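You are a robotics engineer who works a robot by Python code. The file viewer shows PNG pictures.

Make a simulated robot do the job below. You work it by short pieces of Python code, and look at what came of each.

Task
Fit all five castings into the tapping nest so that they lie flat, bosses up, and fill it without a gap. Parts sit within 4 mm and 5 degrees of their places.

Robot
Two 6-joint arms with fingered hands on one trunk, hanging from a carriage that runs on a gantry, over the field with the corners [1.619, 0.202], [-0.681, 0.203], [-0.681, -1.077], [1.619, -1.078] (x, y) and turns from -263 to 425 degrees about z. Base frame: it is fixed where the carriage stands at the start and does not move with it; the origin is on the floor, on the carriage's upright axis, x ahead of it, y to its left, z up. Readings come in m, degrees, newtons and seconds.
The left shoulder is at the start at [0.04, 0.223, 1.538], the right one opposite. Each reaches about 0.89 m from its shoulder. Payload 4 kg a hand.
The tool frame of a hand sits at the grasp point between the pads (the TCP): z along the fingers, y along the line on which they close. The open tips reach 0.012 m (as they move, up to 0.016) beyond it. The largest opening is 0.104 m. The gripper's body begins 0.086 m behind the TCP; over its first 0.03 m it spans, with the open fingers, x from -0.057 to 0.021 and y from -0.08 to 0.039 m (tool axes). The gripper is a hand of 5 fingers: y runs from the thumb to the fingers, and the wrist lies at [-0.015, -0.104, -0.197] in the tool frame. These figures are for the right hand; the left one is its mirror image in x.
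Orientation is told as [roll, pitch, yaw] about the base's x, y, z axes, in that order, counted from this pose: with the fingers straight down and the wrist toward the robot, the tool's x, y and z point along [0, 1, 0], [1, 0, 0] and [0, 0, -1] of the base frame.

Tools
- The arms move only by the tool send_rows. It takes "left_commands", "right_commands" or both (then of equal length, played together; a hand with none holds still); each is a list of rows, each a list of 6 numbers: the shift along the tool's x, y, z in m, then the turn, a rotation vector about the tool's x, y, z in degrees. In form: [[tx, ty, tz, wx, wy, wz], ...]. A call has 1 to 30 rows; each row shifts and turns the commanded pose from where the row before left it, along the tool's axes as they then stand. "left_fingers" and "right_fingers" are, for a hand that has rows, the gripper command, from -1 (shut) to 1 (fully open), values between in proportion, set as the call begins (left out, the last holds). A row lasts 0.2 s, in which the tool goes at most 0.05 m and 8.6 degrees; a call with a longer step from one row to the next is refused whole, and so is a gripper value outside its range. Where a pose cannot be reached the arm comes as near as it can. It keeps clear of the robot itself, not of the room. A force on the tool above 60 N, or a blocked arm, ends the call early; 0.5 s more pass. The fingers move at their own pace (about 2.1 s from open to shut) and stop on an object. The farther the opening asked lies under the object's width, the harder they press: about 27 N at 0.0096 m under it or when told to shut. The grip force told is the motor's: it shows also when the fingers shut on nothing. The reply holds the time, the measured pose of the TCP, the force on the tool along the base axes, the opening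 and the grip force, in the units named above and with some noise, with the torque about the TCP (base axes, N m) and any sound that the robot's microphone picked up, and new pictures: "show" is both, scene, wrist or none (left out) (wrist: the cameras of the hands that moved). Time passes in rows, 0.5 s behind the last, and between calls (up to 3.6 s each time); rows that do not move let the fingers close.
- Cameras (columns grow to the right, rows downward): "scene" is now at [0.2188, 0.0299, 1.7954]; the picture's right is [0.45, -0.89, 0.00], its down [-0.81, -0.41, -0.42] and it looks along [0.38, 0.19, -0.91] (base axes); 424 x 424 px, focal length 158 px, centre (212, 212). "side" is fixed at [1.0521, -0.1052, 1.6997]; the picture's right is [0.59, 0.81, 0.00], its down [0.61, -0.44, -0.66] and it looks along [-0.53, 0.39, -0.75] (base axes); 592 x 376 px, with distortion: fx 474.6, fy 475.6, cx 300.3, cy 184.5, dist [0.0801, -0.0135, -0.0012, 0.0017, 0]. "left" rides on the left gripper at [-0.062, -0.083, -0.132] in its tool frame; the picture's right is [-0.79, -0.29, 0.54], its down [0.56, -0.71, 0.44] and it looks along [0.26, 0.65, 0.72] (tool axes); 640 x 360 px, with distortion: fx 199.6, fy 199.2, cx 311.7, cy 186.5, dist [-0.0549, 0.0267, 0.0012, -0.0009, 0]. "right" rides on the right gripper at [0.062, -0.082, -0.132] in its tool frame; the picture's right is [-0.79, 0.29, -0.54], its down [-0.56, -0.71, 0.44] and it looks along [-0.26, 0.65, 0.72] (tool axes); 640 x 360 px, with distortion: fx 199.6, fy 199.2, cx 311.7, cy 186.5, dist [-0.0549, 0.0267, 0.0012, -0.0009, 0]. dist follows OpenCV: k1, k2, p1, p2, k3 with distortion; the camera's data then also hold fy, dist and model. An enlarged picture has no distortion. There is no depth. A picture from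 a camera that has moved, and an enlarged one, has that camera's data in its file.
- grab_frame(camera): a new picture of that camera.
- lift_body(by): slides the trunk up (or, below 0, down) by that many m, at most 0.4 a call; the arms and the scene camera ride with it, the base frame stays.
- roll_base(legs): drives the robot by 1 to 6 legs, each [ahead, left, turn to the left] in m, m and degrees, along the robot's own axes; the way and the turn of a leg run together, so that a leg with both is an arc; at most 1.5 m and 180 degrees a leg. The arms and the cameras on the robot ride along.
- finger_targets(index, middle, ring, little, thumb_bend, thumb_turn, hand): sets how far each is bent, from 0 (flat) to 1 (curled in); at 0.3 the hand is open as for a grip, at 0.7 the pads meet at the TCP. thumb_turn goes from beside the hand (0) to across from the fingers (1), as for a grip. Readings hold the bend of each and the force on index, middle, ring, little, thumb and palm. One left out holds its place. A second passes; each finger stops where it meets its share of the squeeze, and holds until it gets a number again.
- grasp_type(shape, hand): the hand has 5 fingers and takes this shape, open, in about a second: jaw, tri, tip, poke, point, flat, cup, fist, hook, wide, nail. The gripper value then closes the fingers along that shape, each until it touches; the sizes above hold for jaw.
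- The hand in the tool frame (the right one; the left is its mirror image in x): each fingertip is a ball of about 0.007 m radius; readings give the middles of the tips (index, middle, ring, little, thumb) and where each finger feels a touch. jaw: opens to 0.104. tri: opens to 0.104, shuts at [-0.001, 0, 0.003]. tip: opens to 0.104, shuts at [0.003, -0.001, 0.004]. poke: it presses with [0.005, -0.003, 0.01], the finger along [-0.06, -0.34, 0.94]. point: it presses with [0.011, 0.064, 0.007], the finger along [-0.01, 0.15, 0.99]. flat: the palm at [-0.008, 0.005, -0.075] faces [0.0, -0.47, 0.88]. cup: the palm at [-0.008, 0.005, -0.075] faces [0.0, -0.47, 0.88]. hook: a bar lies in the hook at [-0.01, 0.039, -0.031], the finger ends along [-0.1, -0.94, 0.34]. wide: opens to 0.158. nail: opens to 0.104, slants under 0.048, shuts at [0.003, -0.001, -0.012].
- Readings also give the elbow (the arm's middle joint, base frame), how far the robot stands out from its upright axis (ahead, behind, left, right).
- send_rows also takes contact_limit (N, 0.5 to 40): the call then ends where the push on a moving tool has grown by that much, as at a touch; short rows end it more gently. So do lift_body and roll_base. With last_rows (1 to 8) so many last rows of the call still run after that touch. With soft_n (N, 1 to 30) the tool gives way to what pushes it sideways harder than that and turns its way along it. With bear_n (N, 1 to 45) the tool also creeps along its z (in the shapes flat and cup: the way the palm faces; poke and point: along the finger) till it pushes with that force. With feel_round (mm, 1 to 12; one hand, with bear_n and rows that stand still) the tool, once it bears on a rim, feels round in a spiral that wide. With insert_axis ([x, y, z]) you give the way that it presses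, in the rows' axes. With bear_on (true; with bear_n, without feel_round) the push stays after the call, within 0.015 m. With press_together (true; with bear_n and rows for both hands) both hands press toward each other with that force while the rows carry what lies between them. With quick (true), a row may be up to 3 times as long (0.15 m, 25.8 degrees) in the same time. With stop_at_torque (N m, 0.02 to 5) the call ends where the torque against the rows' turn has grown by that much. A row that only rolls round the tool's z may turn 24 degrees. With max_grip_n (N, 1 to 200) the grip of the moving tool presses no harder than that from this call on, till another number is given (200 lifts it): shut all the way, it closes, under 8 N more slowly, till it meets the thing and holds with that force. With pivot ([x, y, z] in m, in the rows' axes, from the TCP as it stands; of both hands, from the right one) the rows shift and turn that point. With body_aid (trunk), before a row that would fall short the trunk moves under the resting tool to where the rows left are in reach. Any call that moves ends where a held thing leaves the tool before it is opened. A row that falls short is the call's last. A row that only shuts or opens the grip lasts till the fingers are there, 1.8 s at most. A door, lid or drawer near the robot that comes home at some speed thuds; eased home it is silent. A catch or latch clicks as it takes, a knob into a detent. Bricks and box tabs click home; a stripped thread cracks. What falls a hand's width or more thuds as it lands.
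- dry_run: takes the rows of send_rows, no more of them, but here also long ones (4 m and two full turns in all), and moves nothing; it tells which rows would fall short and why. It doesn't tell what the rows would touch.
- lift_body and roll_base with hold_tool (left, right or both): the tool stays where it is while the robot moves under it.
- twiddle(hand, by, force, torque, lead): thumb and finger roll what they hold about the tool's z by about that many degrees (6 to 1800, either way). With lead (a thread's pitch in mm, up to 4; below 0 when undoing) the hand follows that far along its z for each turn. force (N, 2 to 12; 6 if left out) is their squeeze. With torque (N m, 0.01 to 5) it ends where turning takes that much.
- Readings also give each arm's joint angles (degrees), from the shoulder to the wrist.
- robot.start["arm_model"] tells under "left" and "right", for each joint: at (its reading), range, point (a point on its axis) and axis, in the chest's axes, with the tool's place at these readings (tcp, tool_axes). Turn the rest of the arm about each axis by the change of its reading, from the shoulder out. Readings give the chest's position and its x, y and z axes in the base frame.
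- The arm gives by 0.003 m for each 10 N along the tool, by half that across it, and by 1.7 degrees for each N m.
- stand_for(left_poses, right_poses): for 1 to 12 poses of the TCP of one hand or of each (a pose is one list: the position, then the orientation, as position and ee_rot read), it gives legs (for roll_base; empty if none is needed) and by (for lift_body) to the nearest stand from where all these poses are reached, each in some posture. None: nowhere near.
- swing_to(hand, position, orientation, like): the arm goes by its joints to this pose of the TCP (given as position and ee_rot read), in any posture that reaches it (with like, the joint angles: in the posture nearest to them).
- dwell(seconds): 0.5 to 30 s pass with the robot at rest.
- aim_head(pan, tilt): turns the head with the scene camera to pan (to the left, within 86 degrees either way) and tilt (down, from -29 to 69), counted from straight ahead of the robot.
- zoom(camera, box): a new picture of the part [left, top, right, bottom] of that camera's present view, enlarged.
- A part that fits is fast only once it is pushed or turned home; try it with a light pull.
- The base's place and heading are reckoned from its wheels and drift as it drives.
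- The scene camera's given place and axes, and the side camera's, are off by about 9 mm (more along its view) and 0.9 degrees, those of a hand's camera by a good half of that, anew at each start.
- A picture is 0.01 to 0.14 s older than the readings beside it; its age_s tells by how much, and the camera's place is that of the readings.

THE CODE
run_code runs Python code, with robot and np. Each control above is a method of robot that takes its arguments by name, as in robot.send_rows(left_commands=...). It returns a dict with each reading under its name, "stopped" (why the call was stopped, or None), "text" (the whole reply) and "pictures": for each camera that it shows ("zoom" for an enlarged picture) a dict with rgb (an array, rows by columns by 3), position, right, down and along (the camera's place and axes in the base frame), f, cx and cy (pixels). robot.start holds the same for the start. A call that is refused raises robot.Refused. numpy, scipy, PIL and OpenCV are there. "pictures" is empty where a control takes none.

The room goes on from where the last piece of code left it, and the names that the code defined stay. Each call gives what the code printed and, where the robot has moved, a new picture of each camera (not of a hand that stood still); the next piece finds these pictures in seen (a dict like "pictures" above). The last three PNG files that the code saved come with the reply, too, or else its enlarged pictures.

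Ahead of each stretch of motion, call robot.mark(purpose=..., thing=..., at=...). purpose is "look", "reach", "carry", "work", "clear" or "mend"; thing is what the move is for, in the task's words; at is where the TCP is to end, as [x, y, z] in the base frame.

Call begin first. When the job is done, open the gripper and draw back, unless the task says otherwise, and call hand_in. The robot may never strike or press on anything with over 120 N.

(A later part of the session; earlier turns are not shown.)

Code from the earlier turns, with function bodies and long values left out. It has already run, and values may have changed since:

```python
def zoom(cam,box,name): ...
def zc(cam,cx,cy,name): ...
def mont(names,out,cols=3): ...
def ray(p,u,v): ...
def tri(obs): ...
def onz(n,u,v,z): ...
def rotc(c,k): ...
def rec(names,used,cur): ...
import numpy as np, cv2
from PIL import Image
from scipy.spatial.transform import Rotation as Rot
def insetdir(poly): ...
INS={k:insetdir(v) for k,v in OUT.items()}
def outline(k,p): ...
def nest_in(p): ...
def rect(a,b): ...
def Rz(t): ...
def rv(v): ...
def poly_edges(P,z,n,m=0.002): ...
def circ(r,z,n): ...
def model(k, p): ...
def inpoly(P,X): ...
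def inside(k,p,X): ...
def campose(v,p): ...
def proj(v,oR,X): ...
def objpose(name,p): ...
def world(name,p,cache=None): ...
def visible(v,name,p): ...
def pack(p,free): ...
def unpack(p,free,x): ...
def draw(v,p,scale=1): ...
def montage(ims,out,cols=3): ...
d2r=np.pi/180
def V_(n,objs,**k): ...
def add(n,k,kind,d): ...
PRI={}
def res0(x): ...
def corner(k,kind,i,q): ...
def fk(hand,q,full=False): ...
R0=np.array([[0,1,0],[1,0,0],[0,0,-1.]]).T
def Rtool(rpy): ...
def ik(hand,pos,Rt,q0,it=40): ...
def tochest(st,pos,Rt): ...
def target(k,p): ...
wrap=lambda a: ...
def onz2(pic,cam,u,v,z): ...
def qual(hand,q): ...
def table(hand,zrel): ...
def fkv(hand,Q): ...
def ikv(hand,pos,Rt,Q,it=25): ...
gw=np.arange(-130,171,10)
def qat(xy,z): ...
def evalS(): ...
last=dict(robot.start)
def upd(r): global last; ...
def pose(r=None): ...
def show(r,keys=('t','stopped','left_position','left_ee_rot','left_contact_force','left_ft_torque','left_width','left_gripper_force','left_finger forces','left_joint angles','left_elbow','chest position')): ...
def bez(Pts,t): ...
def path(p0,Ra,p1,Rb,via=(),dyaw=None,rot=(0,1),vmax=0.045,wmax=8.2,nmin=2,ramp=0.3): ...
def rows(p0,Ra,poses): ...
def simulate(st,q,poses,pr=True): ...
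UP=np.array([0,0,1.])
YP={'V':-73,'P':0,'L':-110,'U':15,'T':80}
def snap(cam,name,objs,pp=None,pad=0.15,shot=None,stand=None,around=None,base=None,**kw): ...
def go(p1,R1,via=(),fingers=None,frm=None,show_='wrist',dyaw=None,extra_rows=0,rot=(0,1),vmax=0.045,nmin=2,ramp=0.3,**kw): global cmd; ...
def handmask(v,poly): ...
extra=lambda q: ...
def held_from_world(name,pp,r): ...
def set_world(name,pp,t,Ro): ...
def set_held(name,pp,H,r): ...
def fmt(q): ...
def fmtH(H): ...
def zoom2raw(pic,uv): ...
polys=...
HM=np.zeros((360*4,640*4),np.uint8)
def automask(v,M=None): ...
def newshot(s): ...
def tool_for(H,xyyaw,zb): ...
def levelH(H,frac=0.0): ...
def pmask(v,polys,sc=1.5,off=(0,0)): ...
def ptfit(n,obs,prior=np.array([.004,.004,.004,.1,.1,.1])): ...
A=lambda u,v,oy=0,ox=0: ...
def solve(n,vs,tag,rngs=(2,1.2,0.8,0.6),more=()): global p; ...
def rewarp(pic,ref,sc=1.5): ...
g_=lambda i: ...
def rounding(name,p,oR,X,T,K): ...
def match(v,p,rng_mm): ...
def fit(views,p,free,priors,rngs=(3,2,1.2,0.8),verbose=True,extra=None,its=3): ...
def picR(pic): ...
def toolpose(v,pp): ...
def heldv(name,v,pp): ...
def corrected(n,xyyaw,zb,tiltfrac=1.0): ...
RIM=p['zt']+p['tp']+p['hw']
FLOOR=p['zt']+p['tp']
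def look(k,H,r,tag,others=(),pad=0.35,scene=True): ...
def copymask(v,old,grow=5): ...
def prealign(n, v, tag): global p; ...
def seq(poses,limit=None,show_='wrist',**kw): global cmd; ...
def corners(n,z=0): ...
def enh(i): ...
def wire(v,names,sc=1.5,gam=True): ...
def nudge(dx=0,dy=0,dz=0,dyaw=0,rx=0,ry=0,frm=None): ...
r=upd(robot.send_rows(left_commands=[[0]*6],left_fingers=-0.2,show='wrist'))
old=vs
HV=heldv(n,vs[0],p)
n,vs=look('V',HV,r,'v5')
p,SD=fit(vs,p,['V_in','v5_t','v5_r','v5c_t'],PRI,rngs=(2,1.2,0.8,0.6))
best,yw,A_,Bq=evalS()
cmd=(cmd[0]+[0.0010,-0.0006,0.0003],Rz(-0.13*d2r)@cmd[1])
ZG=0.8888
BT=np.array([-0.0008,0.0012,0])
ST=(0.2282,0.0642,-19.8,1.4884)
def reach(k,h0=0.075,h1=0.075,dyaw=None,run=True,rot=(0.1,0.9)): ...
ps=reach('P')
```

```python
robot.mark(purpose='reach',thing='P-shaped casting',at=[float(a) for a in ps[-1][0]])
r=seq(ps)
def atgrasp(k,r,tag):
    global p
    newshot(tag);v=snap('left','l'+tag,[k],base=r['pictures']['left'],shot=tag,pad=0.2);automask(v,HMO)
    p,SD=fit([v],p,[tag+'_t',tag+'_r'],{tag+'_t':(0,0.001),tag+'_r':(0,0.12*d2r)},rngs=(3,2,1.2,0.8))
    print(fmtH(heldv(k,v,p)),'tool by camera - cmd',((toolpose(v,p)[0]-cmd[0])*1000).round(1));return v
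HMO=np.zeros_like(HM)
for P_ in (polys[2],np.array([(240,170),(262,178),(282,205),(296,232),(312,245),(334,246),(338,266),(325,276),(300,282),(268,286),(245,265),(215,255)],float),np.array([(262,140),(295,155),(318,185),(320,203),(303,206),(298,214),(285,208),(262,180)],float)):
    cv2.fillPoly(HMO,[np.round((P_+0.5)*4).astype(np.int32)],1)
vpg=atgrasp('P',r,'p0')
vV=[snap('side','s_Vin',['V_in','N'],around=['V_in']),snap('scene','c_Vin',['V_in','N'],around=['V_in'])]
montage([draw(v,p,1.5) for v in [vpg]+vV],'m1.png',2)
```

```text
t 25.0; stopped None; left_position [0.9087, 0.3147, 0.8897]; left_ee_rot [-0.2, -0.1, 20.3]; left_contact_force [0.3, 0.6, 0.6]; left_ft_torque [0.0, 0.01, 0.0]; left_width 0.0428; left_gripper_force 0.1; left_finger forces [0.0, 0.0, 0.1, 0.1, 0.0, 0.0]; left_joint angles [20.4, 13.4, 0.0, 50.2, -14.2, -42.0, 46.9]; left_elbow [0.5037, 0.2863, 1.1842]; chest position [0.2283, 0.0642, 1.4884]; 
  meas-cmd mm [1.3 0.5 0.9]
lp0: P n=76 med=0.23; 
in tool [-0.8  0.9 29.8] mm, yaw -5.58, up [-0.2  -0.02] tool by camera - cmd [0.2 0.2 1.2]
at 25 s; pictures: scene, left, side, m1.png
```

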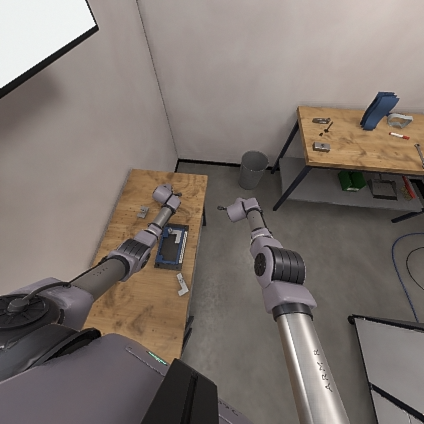

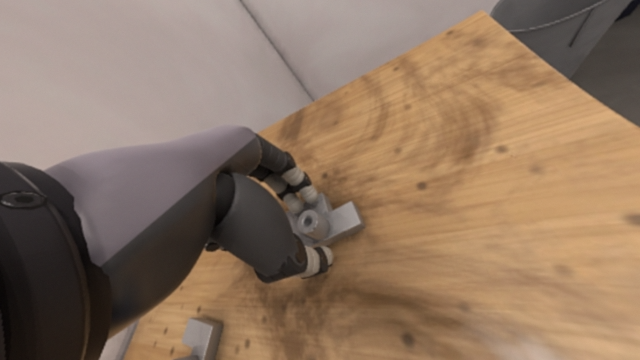

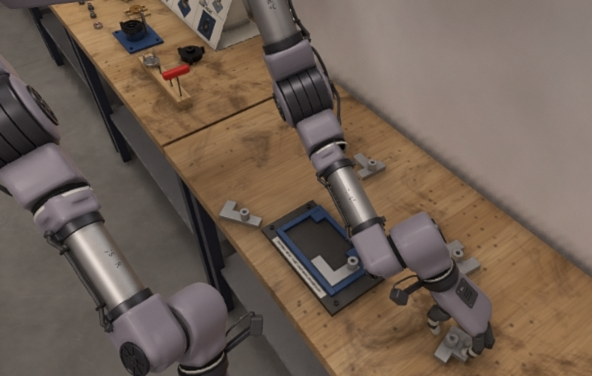

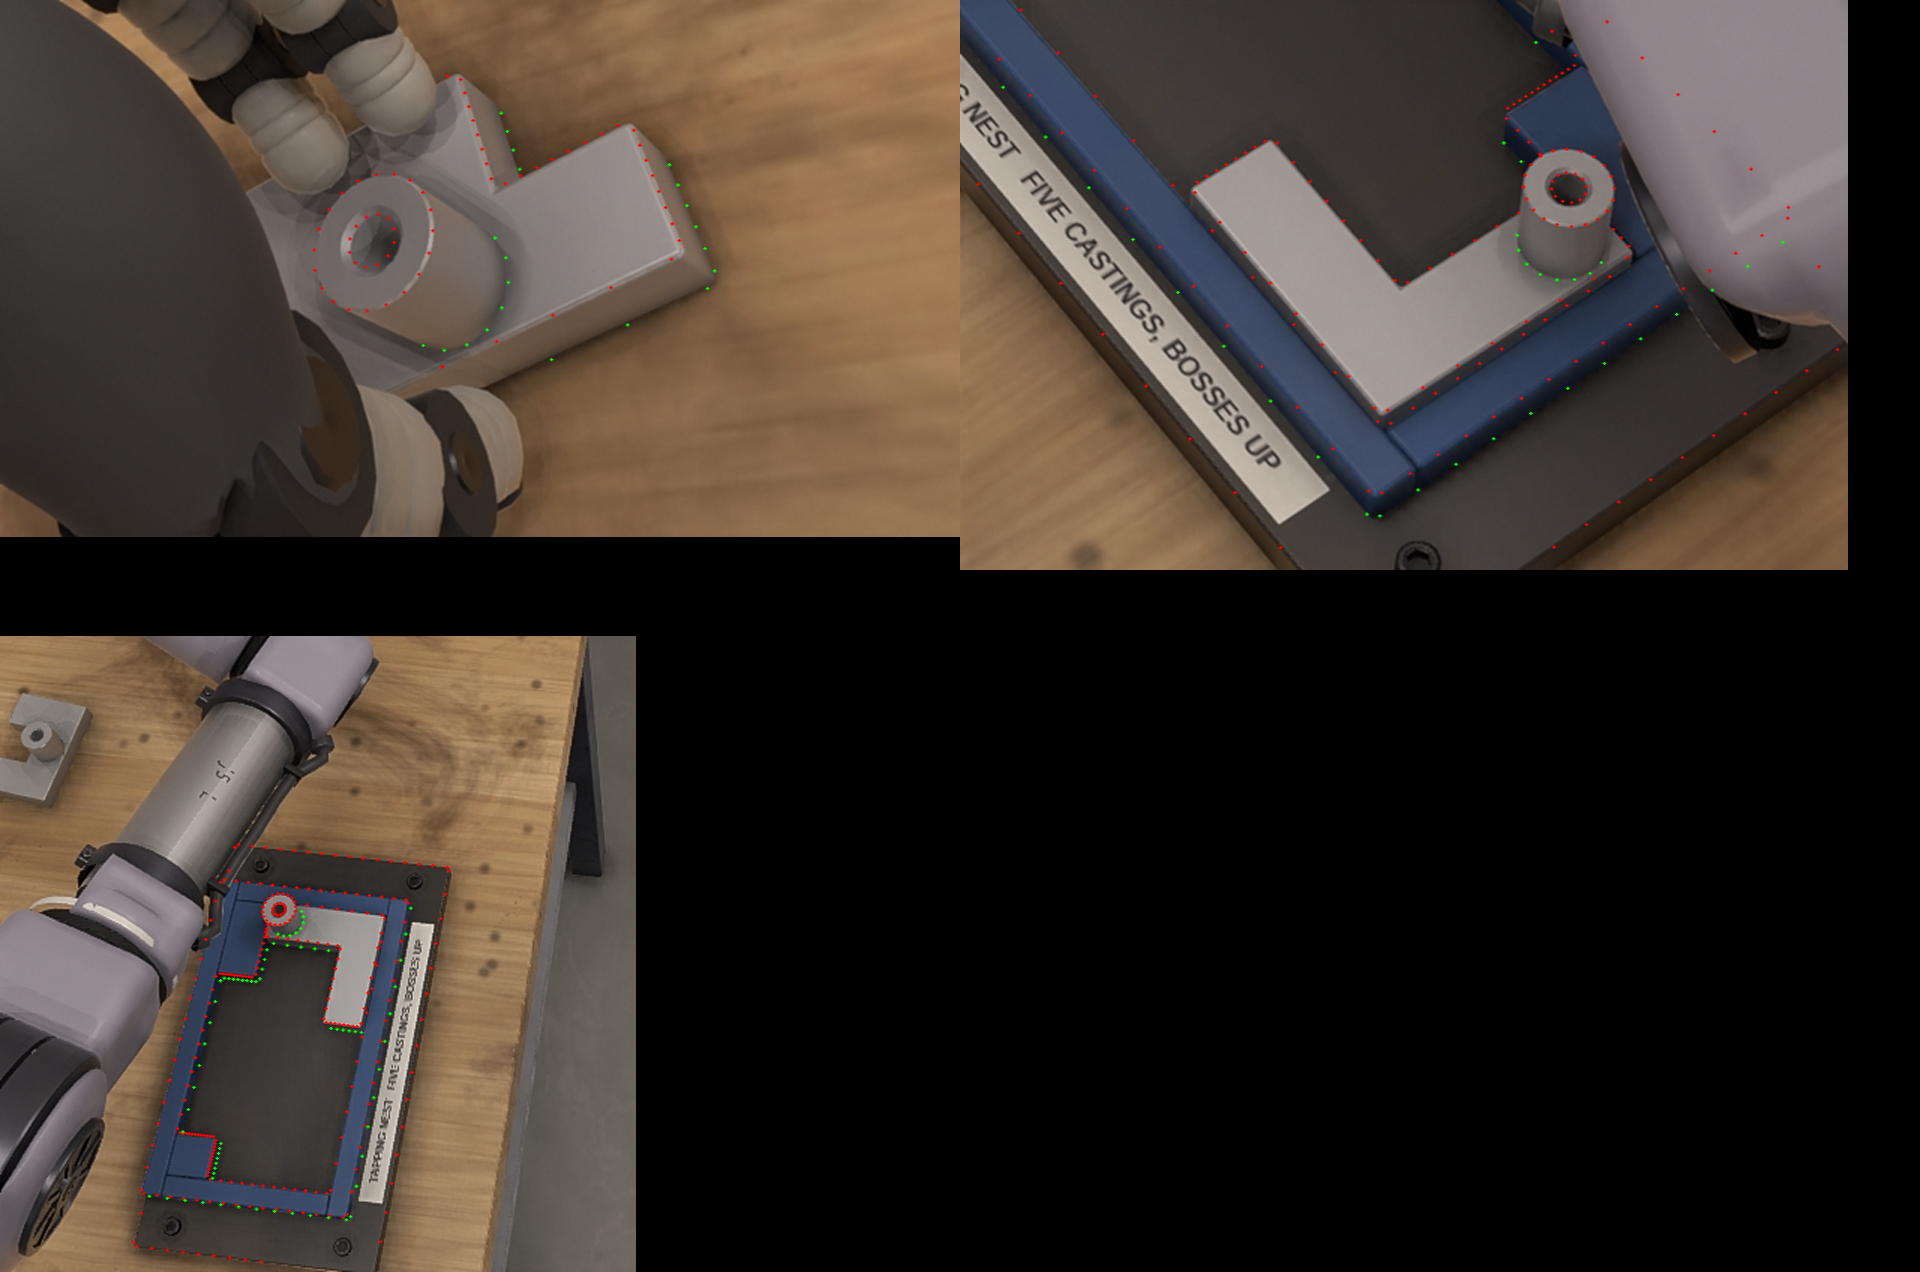

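```python
def grip(k,tag):
    global p
    r=upd(robot.send_rows(left_commands=[[0]*6],left_fingers=-1,show='wrist'));show(r);print(r['left_fingertips'],r.get('left_touch'))
    newshot(tag);nn=k+'_'+tag;set_world(nn,p,*objpose(k,p))
    v=automask(snap('left','l'+tag,[nn],base=r['pictures']['left'],pad=0.2))
    q0=p[nn].copy();p,SD=fit([v],p,[nn],{nn:(q0,np.array([.002,.002,.0007,.05,.005,.005]))},rngs=(3,2,1.2,0.8))
    H=heldv(nn,v,p);print(fmtH(H));return H,v
HP,v_=grip('P','p1')
def carry(k,H,off,zb,h0=0.085,h1=0.06,dyaw=None,rot=(0.1,0.85)):
    g,R=tool_for(levelH(H,0),target(k,p)+off,zb)
    via=[cmd[0]+h0*0.6*UP,cmd[0]+h0*UP*1.1,g+h1*UP*1.1,g+h1*0.6*UP]
    ps=path(*cmd,g,R,via=via,dyaw=dyaw,rot=rot,ramp=0.2,vmax=0.04)
    ps=ps[:-1]+[((ps[-2][0]*0.25+ps[-1][0]*0.75),R),ps[-1],ps[-1]]
    print(len(ps),[tuple(int(b) for b in (a[0]*1000).round(0)) for a in ps]);simulate(ST,np.array(last['left_joint angles']),ps)
    print(robot.dry_run(left_commands=rows(*cmd,ps))['text'])
    return ps
def clearance(k,H,ps,others,start=None):
    # least height of the carried part's underside over anything it passes above (within 1.5 mm)
    L=[start or cmd]+list(ps);out=[]
    O=poly_edges(outline(k,p)-INS[k]*0.0015,0,12,0)[0]
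    for i,((a,Ra),(b,Rb)) in enumerate(zip(L[:-1],L[1:])):
        m=99
        for t in np.linspace(0,1,6):
            R=rv(Rot.from_matrix(Rb@Ra.T).as_rotvec()*t)@Ra;X=(O@H[1].T+H[0])@R.T+a+(b-a)*t
            for o in others:
                to,Ro=objpose(o,p);Y=(X-to)@Ro
                for zz in ((p['h']+p['hb']-1e-4,p['h']-1e-4) if o!='N' else (p['tp']+p['hw']-1e-4,)):
                    Y2=Y.copy();Y2[:,2]=zz;ins=inside(o[0],p,Y2)
                    if o!='N' and zz>0.03:
                        Yb=(np.array([to+[0,0,zz]])-(a+(b-a)*t))@R;Yb=(Yb-H[0])@H[1]
                        if inpoly(outline(k,p),Yb)[0]: m=min(m,-Yb[0,2]*1000)
                    if ins.any(): m=min(m,(Y[ins,2].min()-zz)*1000)
        out.append(int(m))
    print('clearance mm',out)
ps=carry('P',HP,[0.001,0,0],RIM+0.004);clearance('P',HP,ps,['N','V_in','U'])
Image.fromarray(draw(v_,p,1.5)).save('m1.png')
```

```text
t 27.1; stopped None; left_position [0.9082, 0.3154, 0.8892]; left_ee_rot [-0.1, -0.1, 20.3]; left_contact_force [-0.4, -0.8, 0.9]; left_ft_torque [0.05, -0.04, 0.05]; left_width 0.0098; left_gripper_force 20.9; left_finger forces [9.9, 9.5, 0.0, 0.1, 17.3, 0.0]; left_joint angles [20.3, 13.4, 0.0, 50.3, -14.3, -42.0, 47.0]; left_elbow [0.5037, 0.2863, 1.1842]; chest position [0.2281, 0.0642, 1.4884]; 
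[[-0.0059, 0.0111, 0.0038], [0.0097, 0.0096, 0.0039], [0.0257, -0.0067, -0.0603], [0.0422, -0.0102, -0.066], [0.0006, -0.0157, 0.0024]] [[-0.0036, 0.007, 0.0038], [0.0059, 0.0058, 0.0056], None, None, [0.0005, -0.0103, 0.0032]]
lp1: P_p1 n=66 med=0.18; 
in tool [-0.1 -0.1 30. ] mm, yaw -10.09, up [-0.27  0.07]
16 [(907, 314, 896), (903, 313, 916), (879, 309, 939), (844, 302, 952), (808, 295, 959), (772, 288, 964), (735, 281, 966), (698, 274, 967), (662, 267, 965), (625, 260, 962), (589, 254, 955), (559, 248, 942), (549, 246, 924), (549, 246, 919), (549, 246, 917), (549, 246, 917)]
sigma 0.080 margin 13 maxy 0.330 maxstep 12 [-39.  -9.   0. 113. -31. -42.  39.] elbow [0.14 0.27 1.2 ]
left hand would fall short: row 13 (row 13: the arm would meet the robot's body; short by 0.013 m and 0.0 degrees; another posture of the arm reaches the last pose; with body_aid the robot looks for a place from which the rows are in reach)
left fingertips at the last pose, as now bent (base frame): [[0.56, 0.241, 0.913], [0.555, 0.257, 0.913], [0.537, 0.269, 0.977], [0.531, 0.285, 0.983], [0.533, 0.242, 0.915]]
clearance mm [99, 99, 99, 99, 99, 99, 99, 27, 26, 24, 44, 29, 11, 5, 3, 3]
at 27 s; pictures: scene, left, side, m1.png
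```

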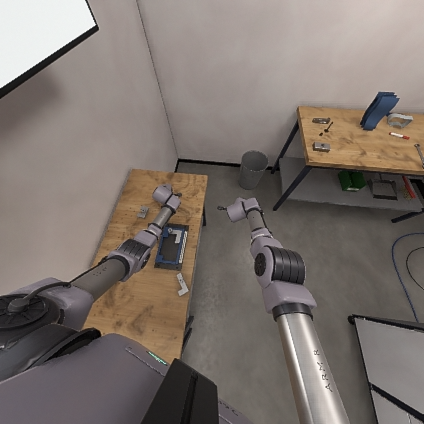

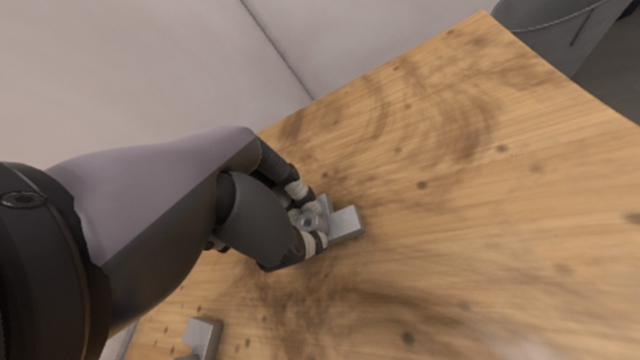

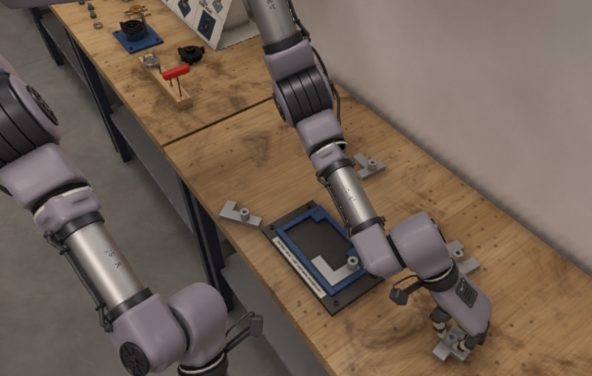

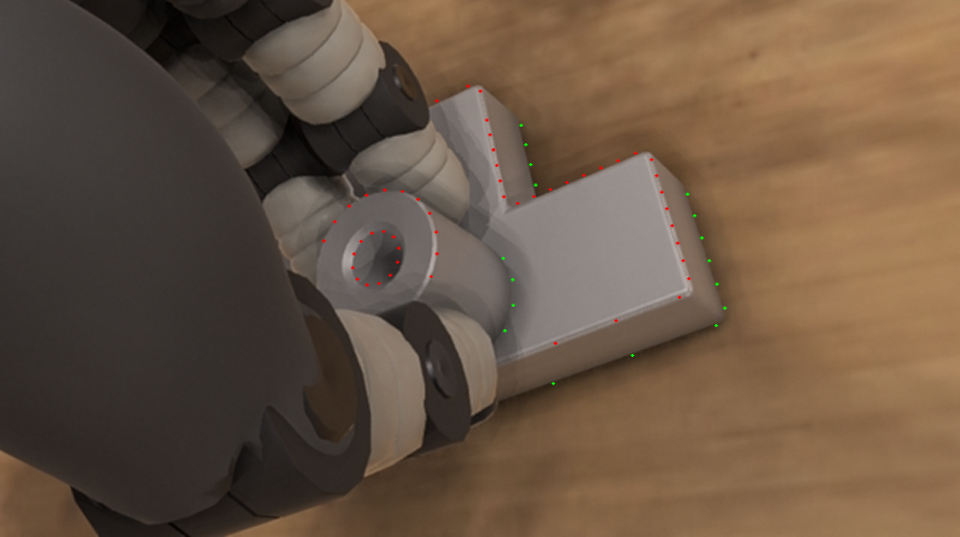

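```python
def dry(xy,z,yaw,shift=(0,0,0,0)):
    # the pose as the arm would see it after the robot has shifted by (dx,dy,dheading,dz)
    c=np.array([ST[0],ST[1],0]);Q=Rz(-shift[2]*d2r)
    g=Q@(np.array([xy[0],xy[1],z])-c-[shift[0],shift[1],shift[3]])+c;R=Q@Rtool([0,0,yaw])
    mid=np.array([0.66,0.36,0.96]);y0=np.arctan2((cmd[1]@R0.T)[1,0],(cmd[1]@R0.T)[0,0])/d2r
    L=[(cmd[0]+0.06*UP,cmd[1]),(mid,Rtool([0,0,(y0+yaw-shift[2])/2])),(g+0.05*UP,R),(g,R)]
    t=robot.dry_run(left_commands=rows(*cmd,L))['text'].split('\n')[0]
    if t.startswith('every'): return 'ok'
    import re;m=re.search(r'short by ([0-9.]+) m',t);return ('B' if 'body' in t.split(';')[0] else 'X')+(m.group(1)[2:] if m else '?')
tests=[('Ppl',target('P',p),0.900,10),('Lpk',p['L'],0.886,-110),('Lpk',p['L'],0.886,-90),('Lpl',target('L',p),0.899,34),('Lpl',target('L',p),0.899,54),('Upk',p['U'],0.886,20),('Upl',target('U',p),0.899,27),('Tpk',p['T'],0.886,80),('Tpl',target('T',p),0.899,-6)]
print([t[0]+str(t[3]) for t in tests])
for sh in [(0,0,0,0),(0,-0.03,0,0),(-0.03,-0.03,0,0),(-0.03,0,0,0),(0,-0.06,0,0),(0,0,-7,0),(0,0,0,-0.04),(-0.05,-0.05,0,-0.02)]:
    print(sh,[dry(t[1],t[2],t[3],sh) for t in tests])
```

```text
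['Ppl10', 'Lpk-110', 'Lpk-90', 'Lpl34', 'Lpl54', 'Upk20', 'Upl27', 'Tpk80', 'Tpl-6']
(0, 0, 0, 0) ['B009', 'ok', 'ok', 'ok', 'ok', 'ok', 'ok', 'ok', 'ok']
(0, -0.03, 0, 0) ['ok', 'ok', 'ok', 'ok', 'ok', 'ok', 'ok', 'ok', 'ok']
(-0.03, -0.03, 0, 0) ['ok', 'ok', 'ok', 'ok', 'ok', 'ok', 'ok', 'ok', 'ok']
(-0.03, 0, 0, 0) ['ok', 'ok', 'ok', 'ok', 'ok', 'ok', 'ok', 'ok', 'ok']
(0, -0.06, 0, 0) ['ok', 'ok', 'ok', 'ok', 'ok', 'ok', 'ok', 'ok', 'ok']
(0, 0, -7, 0) ['ok', 'ok', 'ok', 'ok', 'ok', 'ok', 'ok', 'ok', 'ok']
(0, 0, 0, -0.04) ['B017', 'ok', 'ok', 'ok', 'ok', 'ok', 'ok', 'ok', 'ok']
(-0.05, -0.05, 0, -0.02) ['ok', 'ok', 'ok', 'ok', 'ok', 'ok', 'ok', 'ok', 'ok']
at 27 s; pictures: scene, side
```

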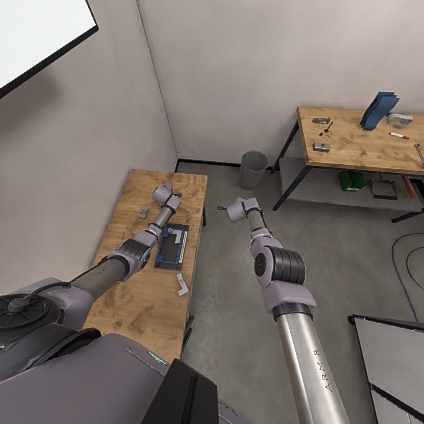

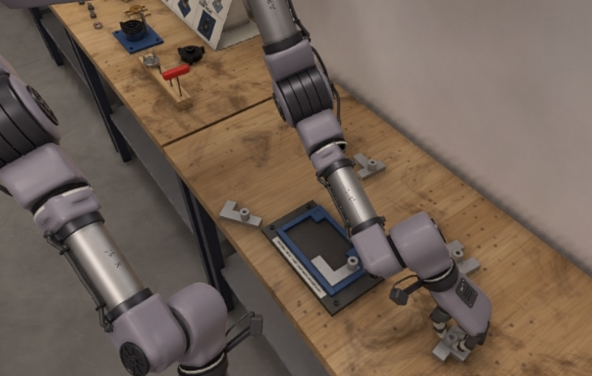

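```python
tests2=tests+[('Ppl',target('P',p)+[-0.005,-0.005,0],0.90,14),('Ppl',target('P',p)+[-0.005,-0.005,0],0.93,14),('Lpl',target('L',p)+[-0.005,-0.005,0],0.92,40),('Tpl',target('T',p)+[-0.005,-0.005,0],0.92,0),('Upl',target('U',p)+[-0.005,-0.005,0],0.92,50)]
print([t[0]+str(t[3]) for t in tests2])
for sh in [(0,0,0,0.025),(0,0,0,0.04),(-0.04,-0.02,0,0),(-0.06,-0.02,0,0),(-0.05,-0.04,0,0)]:
    print(sh,[dry(t[1],t[2],t[3],sh) for t in tests2])
    S=np.array([[ST[0]+sh[0],ST[1]+sh[1],ST[2],ST[3]+sh[3]]]);best,yw,A_,Bq=evalS();print('    ',{k:(round(float(best[k][0]),2),int(yw[k][0]-20)) for k in 'LUT'})
S=np.array([[ST[0]-0.06,ST[1]-0.02,ST[2],ST[3]]]);best,yw,A_,Bq=evalS();print('      ',' '.join('%4d'%(g-20) for g in gw))
for k in 'LUT': print(k,'pick',' '.join('%4.1f'%a for a in A_[k][0]));print(k,'plac',' '.join('%4.1f'%a for a in Bq[k][0]))
```

```text
['Ppl10', 'Lpk-110', 'Lpk-90', 'Lpl34', 'Lpl54', 'Upk20', 'Upl27', 'Tpk80', 'Tpl-6', 'Ppl14', 'Ppl14', 'Lpl40', 'Tpl0', 'Upl50']
(0, 0, 0, 0.025) ['ok', 'ok', 'ok', 'ok', 'ok', 'ok', 'ok', 'ok', 'ok', 'B016', 'B023', 'ok', 'ok', 'ok']
     {'L': (1.04, -100), 'U': (0.98, 20), 'T': (1.06, 80)}
(0, 0, 0, 0.04) ['ok', 'ok', 'ok', 'ok', 'ok', 'ok', 'ok', 'ok', 'ok', 'B012', 'B019', 'ok', 'ok', 'ok']
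     {'L': (1.1, -100), 'U': (0.98, 30), 'T': (1.14, 70)}
(-0.04, -0.02, 0, 0) ['ok', 'ok', 'ok', 'ok', 'ok', 'ok', 'ok', 'ok', 'ok', 'ok', 'ok', 'ok', 'ok', 'ok']
     {'L': (0.95, -110), 'U': (1.21, 40), 'T': (0.91, 80)}
(-0.06, -0.02, 0, 0) ['ok', 'ok', 'ok', 'ok', 'ok', 'ok', 'ok', 'ok', 'ok', 'ok', 'ok', 'ok', 'ok', 'ok']
     {'L': (1.0, -110), 'U': (1.12, 40), 'T': (0.94, 80)}
(-0.05, -0.04, 0, 0) ['ok', 'ok', 'ok', 'ok', 'ok', 'ok', 'ok', 'ok', 'ok', 'ok', 'ok', 'ok', 'ok', 'ok']
     {'L': (0.97, -120), 'U': (1.13, 40), 'T': (0.84, 80)}
       -150 -140 -130 -120 -110 -100  -90  -80  -70  -60  -50  -40  -30  -20  -10    0   10   20   30   40   50   60   70   80   90  100  110  120  130  140  150
L pick  0.0  0.1  0.5  0.9  1.0  1.0  1.0  0.9  0.9  1.0  1.0  0.9  0.6  0.3  0.1  0.1  0.0  0.0  0.0  0.0  0.0  0.0  0.0  0.0  0.0  0.0  0.0  0.0  0.0  0.0  0.0
L plac  1.2  1.2  1.2  1.2  1.2  1.3  1.4  1.4  1.4  1.2  0.8  0.4  0.2  0.0  0.0  0.0  0.0  0.0  0.0  0.0  0.0  0.0  0.0  0.0  0.0  0.0  0.0  0.0  0.0  0.0  0.0
U pick  0.0  0.0  0.0  0.0  0.0  0.0  0.0  0.0  0.0  0.0  0.0  0.2  0.4  0.6  0.7  0.7  0.8  1.0  1.1  1.1  1.1  1.0  0.8  0.6  0.4  0.0  0.0  0.0  0.0  0.0  0.0
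U plac  0.1  0.5  1.0  1.2  1.3  1.3  1.2  1.2  1.1  1.1  1.2  1.2  1.3  1.3  1.3  1.2  1.2  1.3  1.3  1.3  1.3  1.3  1.1  0.8  0.5  0.2  0.0  0.0  0.0  0.0  0.0
T pick  0.0  0.0  0.0  0.0  0.0  0.0 -0.0 -0.1 -0.1 -0.2 -0.2 -0.2 -0.2 -0.2 -0.1 -0.2 -0.1  0.1  0.2  0.4  0.6  0.9  0.9  0.9  0.9  0.9  0.8  0.6  0.4  0.2  0.0
T plac  0.0  0.0  0.0  0.0  0.0  0.0  0.0  0.0  0.0  0.0  0.1  0.6  1.1  1.3  1.2  1.2  1.1  1.1  1.1  1.1  1.2  1.2  1.3  1.3  1.2  1.1  1.1  1.0  0.9  0.8  0.8
at 27 s; pictures: scene, side
```

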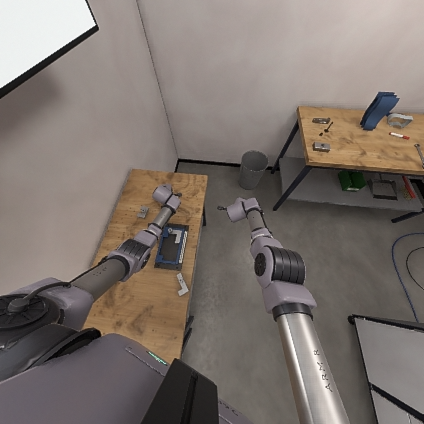

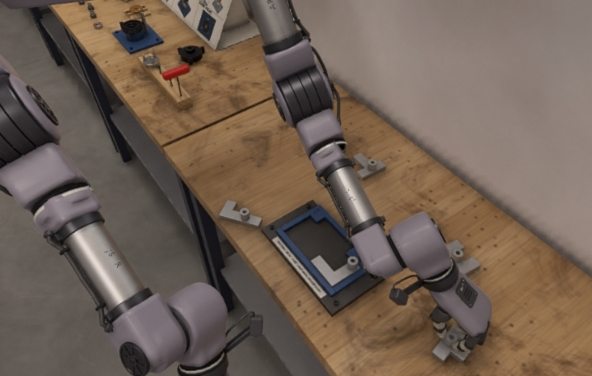

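```python
robot.mark(purpose='carry',thing='P-shaped casting',at=[float(a) for a in (*target('P',p)[:2],FLOOR+0.03)])
r=go(cmd[0]+[-0.012,-0.002,0.062],cmd[1],via=[cmd[0]+0.045*UP],vmax=0.028,show_='none')
def chest(r):
    A=np.array(r['chest axes']);return np.array(r['chest position']),np.arctan2(A[0,1],A[0,0])
c0,h0=chest(r);o0=r['robot x, y, heading']
r=upd(robot.roll_base(legs=[[-0.05,-0.039,0]]));show(r);c1,h1=chest(r);print(o0,r['robot x, y, heading'],h0/d2r,h1/d2r,r['chest axes'])
```

```text
t 28.5; stopped None; left_position [0.8938, 0.3095, 0.9505]; left_ee_rot [-0.2, -0.1, 20.3]; left_contact_force [-0.3, 0.4, -1.5]; left_ft_torque [-0.02, 0.03, 0.0]; left_width 0.0082; left_gripper_force 26.9; left_finger forces [15.0, 13.2, 0.1, 0.0, 24.2, 0.0]; left_joint angles [14.3, 14.9, 0.0, 71.0, -10.0, -56.7, 43.6]; left_elbow [0.4776, 0.3062, 1.1687]; chest position [0.2281, 0.0641, 1.4884]; 
  rows 5 meas-cmd mm [-1.6 -2.7 -0.3] deg [-0.15 -0.16  0.3 ]
t 29.7; stopped None; left_position [0.8359, 0.2895, 0.9517]; left_ee_rot [-0.1, -0.1, 20.2]; left_contact_force [-0.4, 0.5, -1.0]; left_ft_torque [-0.02, -0.02, 0.0]; left_width 0.0081; left_gripper_force 27.0; left_finger forces [15.4, 12.0, 0.1, 0.0, 23.4, 0.1]; left_joint angles [14.4, 14.9, 0.0, 70.9, -10.0, -56.7, 43.5]; left_elbow [0.4175, 0.2858, 1.1734]; chest position [0.1702, 0.0444, 1.489]; 
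[0.2294, 0.0649, -19.8] [0.1713, 0.0457, -20.0] -19.797582548252556 -19.906257299844516 [[0.9403, -0.3405, -0.0003], [0.3405, 0.9403, -0.0002], [0.0003, 0.0001, 1.0]]
at 30 s; pictures: scene, right, left, side
```

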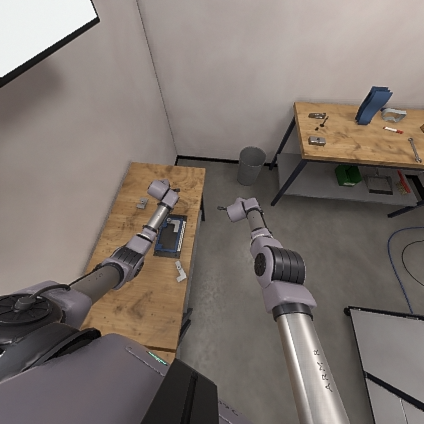

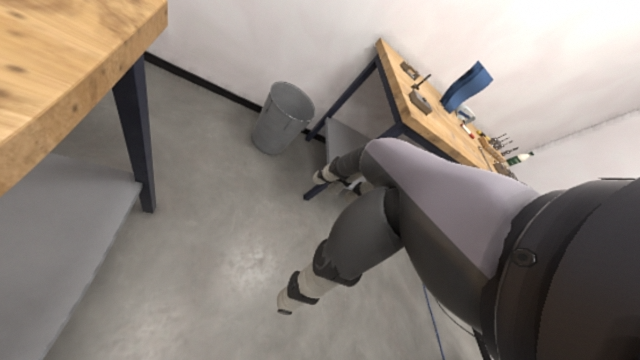

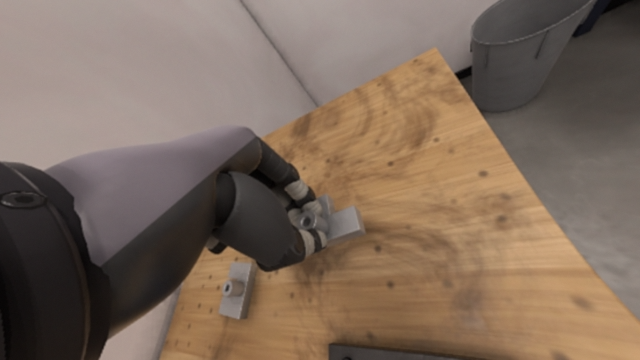

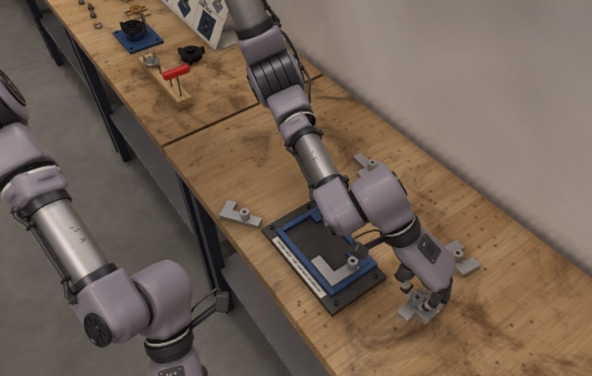

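```python
ST=(0.1702,0.0444,-19.9,1.4885)
Q=Rz(h1-h0);cmd=(Q@(cmd[0]-c0)+np.r_[c1[:2],c0[2]],Q@cmd[1]);print('cmd',cmd[0],pose()[0])
p['s2']=np.zeros(3);PRI['s2']=(0,np.array([.003,.003,.003]));newshot('p2');newshot('p2c');PRI['p2c_r']=(0,0.03*d2r)
b=seen['left']
vr=[snap('left','lp2_U',['U'],base=b,shot='p2',stand='s2'),snap('scene','cp2_L',['L'],shot='p2c',stand='s2'),snap('scene','cp2_T',['T'],shot='p2c',stand='s2'),snap('scene','cp2_N',['N','V_in'],shot='p2c',stand='s2')]
p,SD=fit(vr[:3],p,['s2','p2_t','p2_r','p2c_t'],PRI,rngs=(3,2,1.2,0.8));print(p['s2'],SD['s2'],p['p2_t'],p['p2c_t'])
n='P_p2';x,R=toolpose(vr[0],p);set_world(n,p,x+R@HP[0]+np.r_[p['s2'][:2],0],R@HP[1])
vh=[automask(snap('left','lp2_P',[n],base=b,shot='p2',stand='s2',pad=0.2)),snap('side','sp2_P',[n])]
montage([draw(v,p,1.3) for v in vh+vr],'m1.png',2)
```

```text
cmd [0.838  0.2912 0.9508] [0.8359 0.2895 0.9517]
lp2_U: U n=98 med=0.20; 
cp2_L: L n=98 med=0.25; 
cp2_T: T n=35 med=0.60; 
[ 0.0001  0.     -0.0004] [0.0004 0.0004 0.0007] [-0.0002  0.0001 -0.0002] [ 0.0002 -0.0001  0.    ]
at 30 s; pictures: m1.png
```

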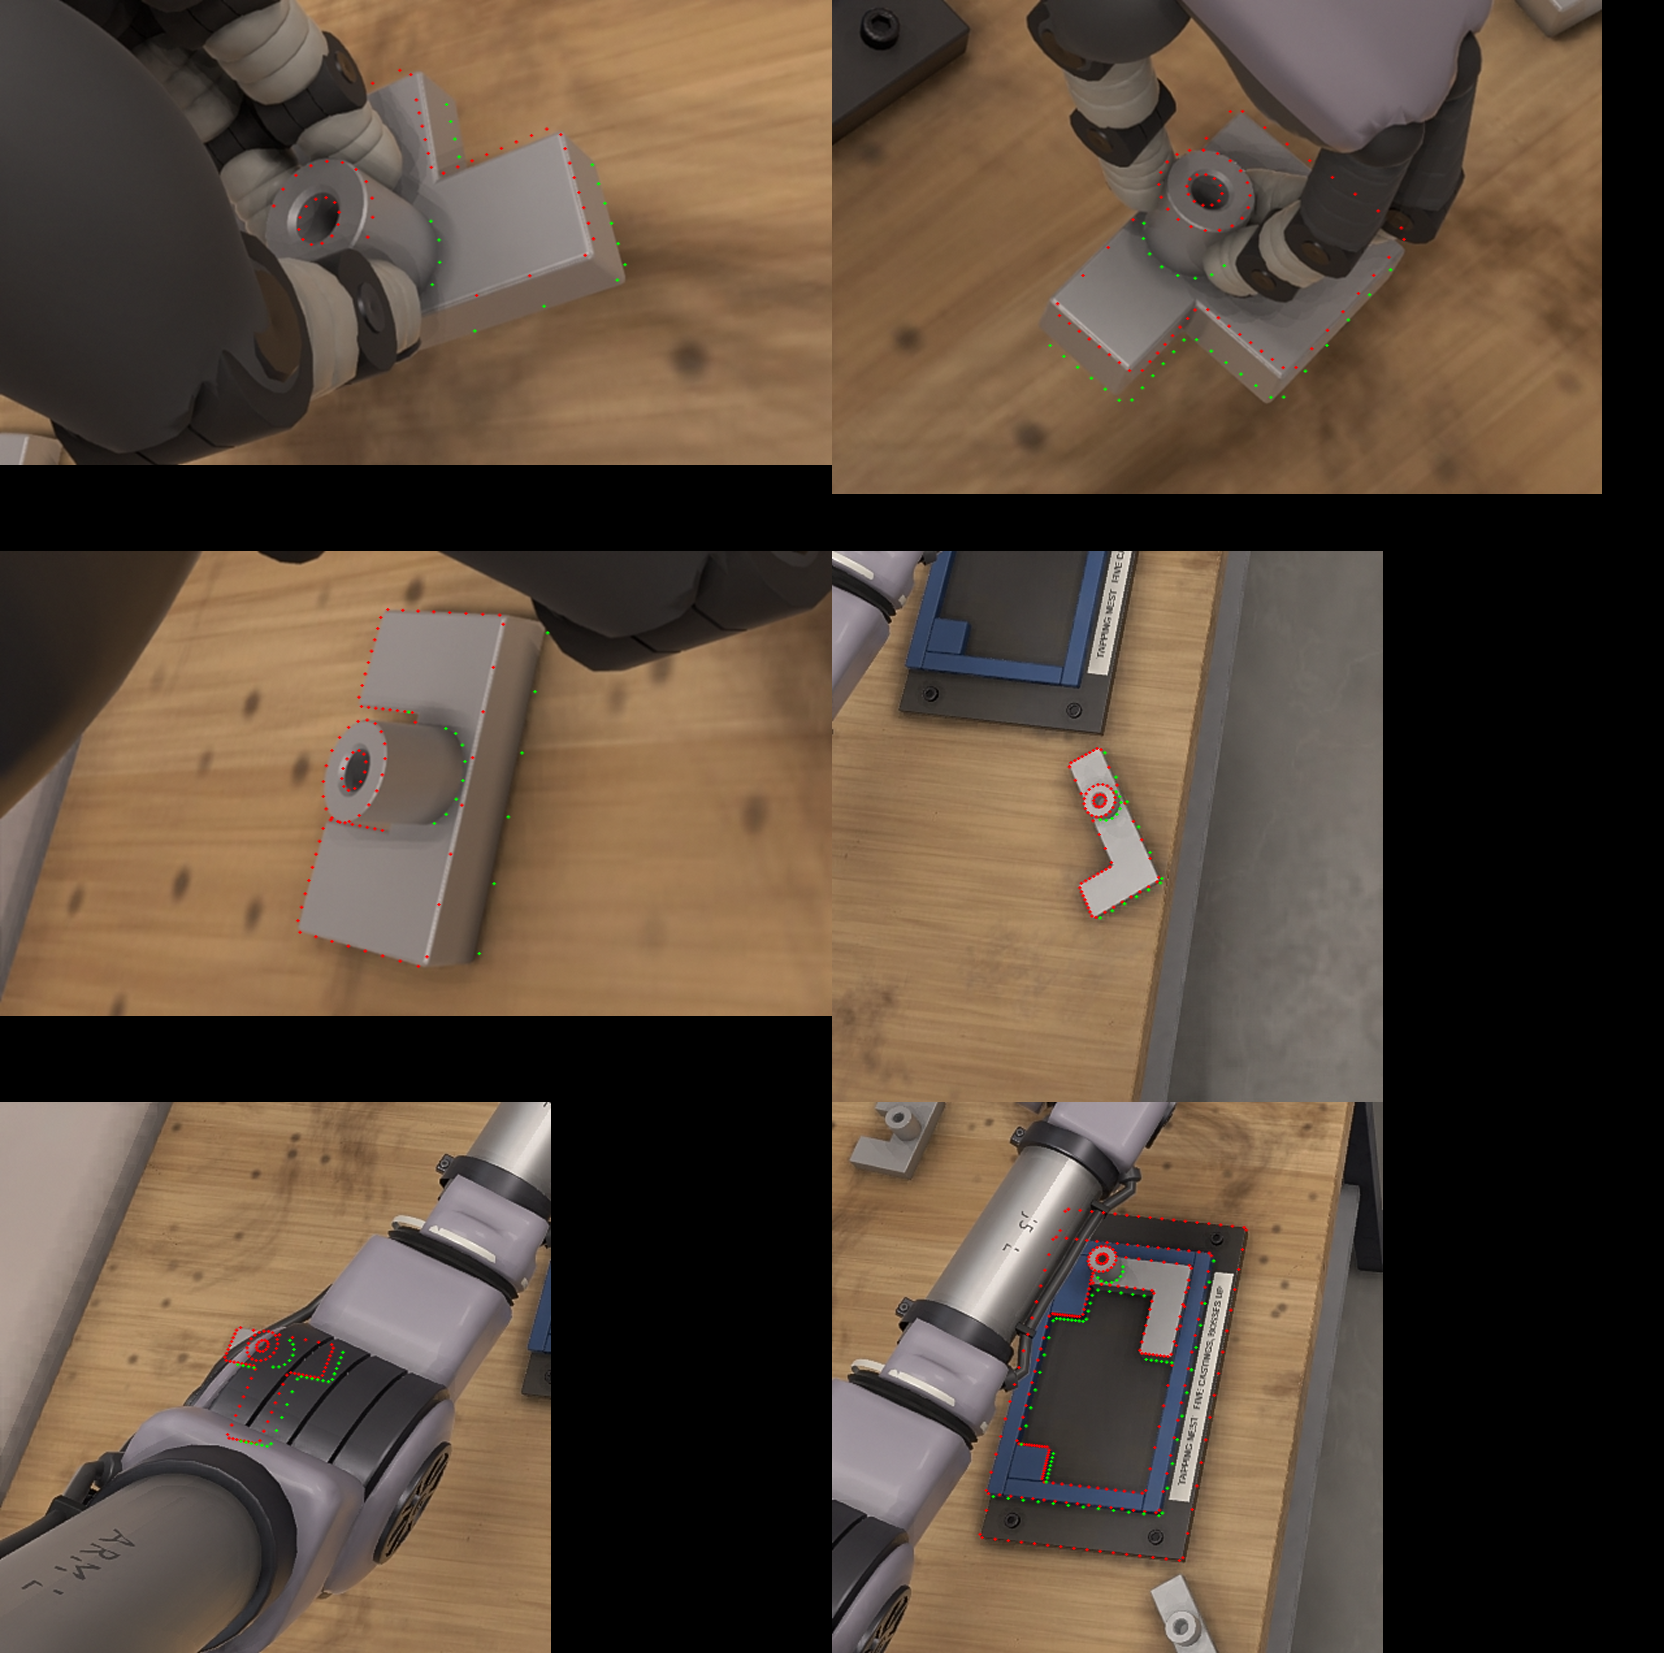

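```python
for v in vr+vh: v['stand']=None
pmask(vh[1],[[(1010,0),(1490,0),(1470,190),(1420,245),(1395,235),(1355,275),(1300,305),(1240,300),(1200,275),(1210,245),(1250,230),(1256,175),(1290,172),(1310,160),(1240,95),(1185,110),(1165,170),(1145,215),(1110,195),(1060,130)]],sc=1.3,off=(832,0))
def solve(n,vs,tag,rngs=(2,1.2,0.8,0.6),more=(),Hp=None,sig=(0.0008,0.0008,0.0005)):
    global p
    pr=dict(PRI);pr[n]=(p[n].copy(),np.array([.004,.004,.004,.1,.1,.1]))
    ex=None
    if Hp is not None:
        def ex(q):
            H=heldv(n,vs[0],q);return ((H[0]+H[1][:,2]*0.025)-(Hp[0]+Hp[1][:,2]*0.025))/np.array(sig)
    p,SD=fit(vs,p,[n,tag+'_t',tag+'_r',*more],pr,rngs=rngs,extra=ex)
    print(n,fmt(p[n]),'| sd',fmt(SD[n]));print('shot',(p[tag+'_t']*1000).round(2),(p[tag+'_r']/d2r).round(2))
    tg=target(n[0],p);print('off target mm',((p[n][:2]-tg[:2])*1000).round(2),'yaw',round(wrap((p[n][3]-tg[2])/d2r),2))
    print(fmtH(heldv(n,vs[0],p)),'| tool by camera - cmd',((toolpose(vs[0],p)[0]-cmd[0])*1000).round(1),(Rot.from_matrix(toolpose(vs[0],p)[1]@cmd[1].T).as_rotvec()/d2r).round(2))
solve(n,vh+vr[:1],'p2',rngs=(3,2,1.2,0.8,0.6),Hp=HP)
HP0=HP;HP=heldv(n,vh[0],p)
g,R=tool_for(levelH(HP,0.6),target('P',p)+[0.001,0,0],RIM+0.004)
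ps=path(*cmd,g,R,via=[cmd[0]+[-0.1,-0.015,0.01],g+0.055*UP,g+0.04*UP],ramp=0.25,vmax=0.04,rot=(0,0.8));ps=ps[:-1]+[((ps[-2][0]*0.25+ps[-1][0]*0.75),R),ps[-1],ps[-1]]
print([tuple(int(b) for b in (a[0]*1000).round(0)) for a in ps]);clearance('P',HP,ps,['N','V_in']);print(robot.dry_run(left_commands=rows(*cmd,ps))['text'])
montage([draw(v,p,1.3) for v in vh],'m1.png',2)
```

```text
lp2_P: P_p2 n=62 med=0.16; 
sp2_P: P_p2 n=98 med=0.19; 
lp2_U: U n=90 med=0.16; 
P_p2 xyz [834.7 288.  921.2] mm yaw 7.45 tilt [-1.92  2.69] | sd xyz [0.1 0.2 0.4] mm yaw 0.22 tilt [0.31 0.31]
shot [-0.28  0.25 -0.16] [-0.06  0.03 -0.  ]
off target mm [286.87  42.06] yaw 7.36
in tool [-0.4 -1.  29.6] mm, yaw -12.78, up [0.65 3.17] | tool by camera - cmd [-2.6 -2.4  0. ] [-0.22 -0.07  0.31]
[(829, 290, 952), (807, 287, 954), (772, 281, 956), (736, 276, 959), (699, 270, 960), (662, 264, 961), (626, 258, 961), (589, 253, 958), (557, 247, 946), (549, 246, 926), (549, 246, 919), (549, 246, 916), (549, 246, 916)]
clearance mm [99, 99, 99, 99, 21, 21, 21, 44, 33, 12, 5, 3, 3]
every row is in reach
left fingertips at the last pose, as now bent (base frame): [[0.56, 0.239, 0.912], [0.554, 0.255, 0.912], [0.535, 0.267, 0.982], [0.529, 0.282, 0.987], [0.533, 0.239, 0.914]]
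at 30 s; pictures: scene, side, m1.png
```

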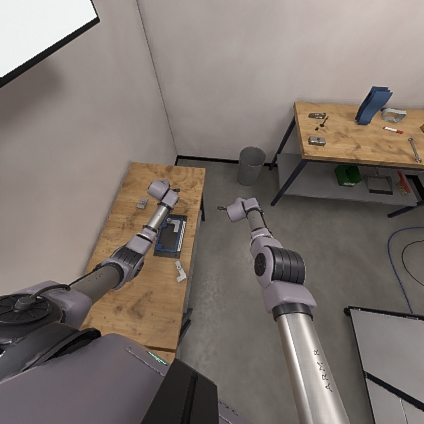

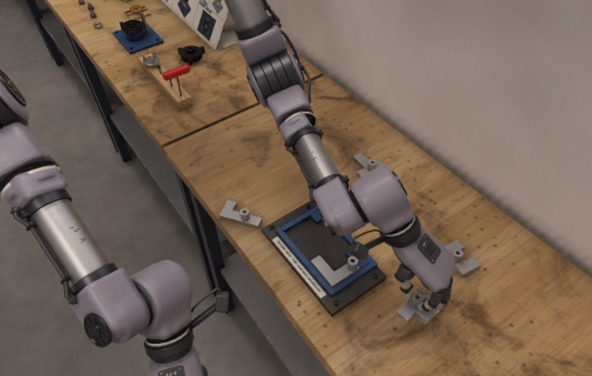

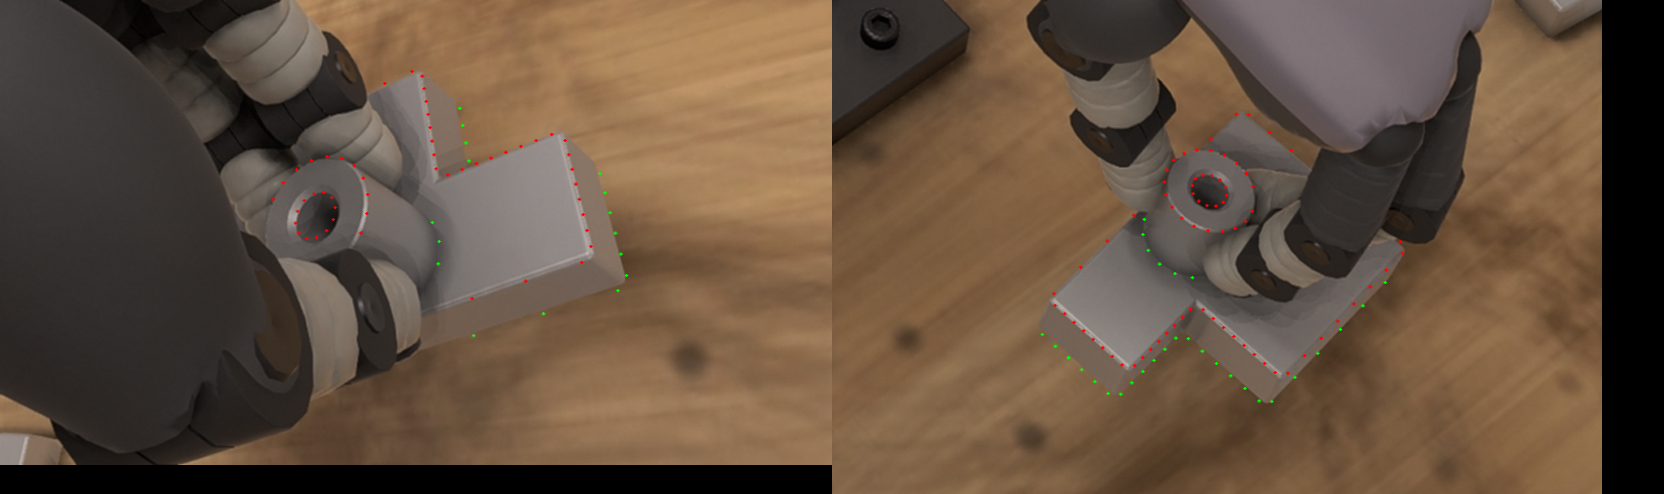

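```python
r=seq(ps)
n,vs=look('P',HP,r,'p3',others=['V_in'])
prealign(n,vs[:2],'p3')
montage([draw(v,p,1.5) for v in vs],'m1.png',2)
```

```text
t 32.4; stopped None; left_position [0.547, 0.2429, 0.9155]; left_ee_rot [0.4, -2.0, 13.4]; left_contact_force [0.3, 0.1, -1.6]; left_ft_torque [-0.02, -0.03, 0.04]; left_width 0.008; left_gripper_force 27.2; left_finger forces [15.8, 13.6, 0.1, 0.0, 24.4, 0.1]; left_joint angles [-31.5, -2.8, 0.0, 108.4, -30.8, -46.3, 46.4]; left_elbow [0.1321, 0.2791, 1.1783]; chest position [0.17, 0.0443, 1.489]; 
  meas-cmd mm [-1.7 -3.3 -0.9]
at 32 s; pictures: scene, left, side, m1.png
```

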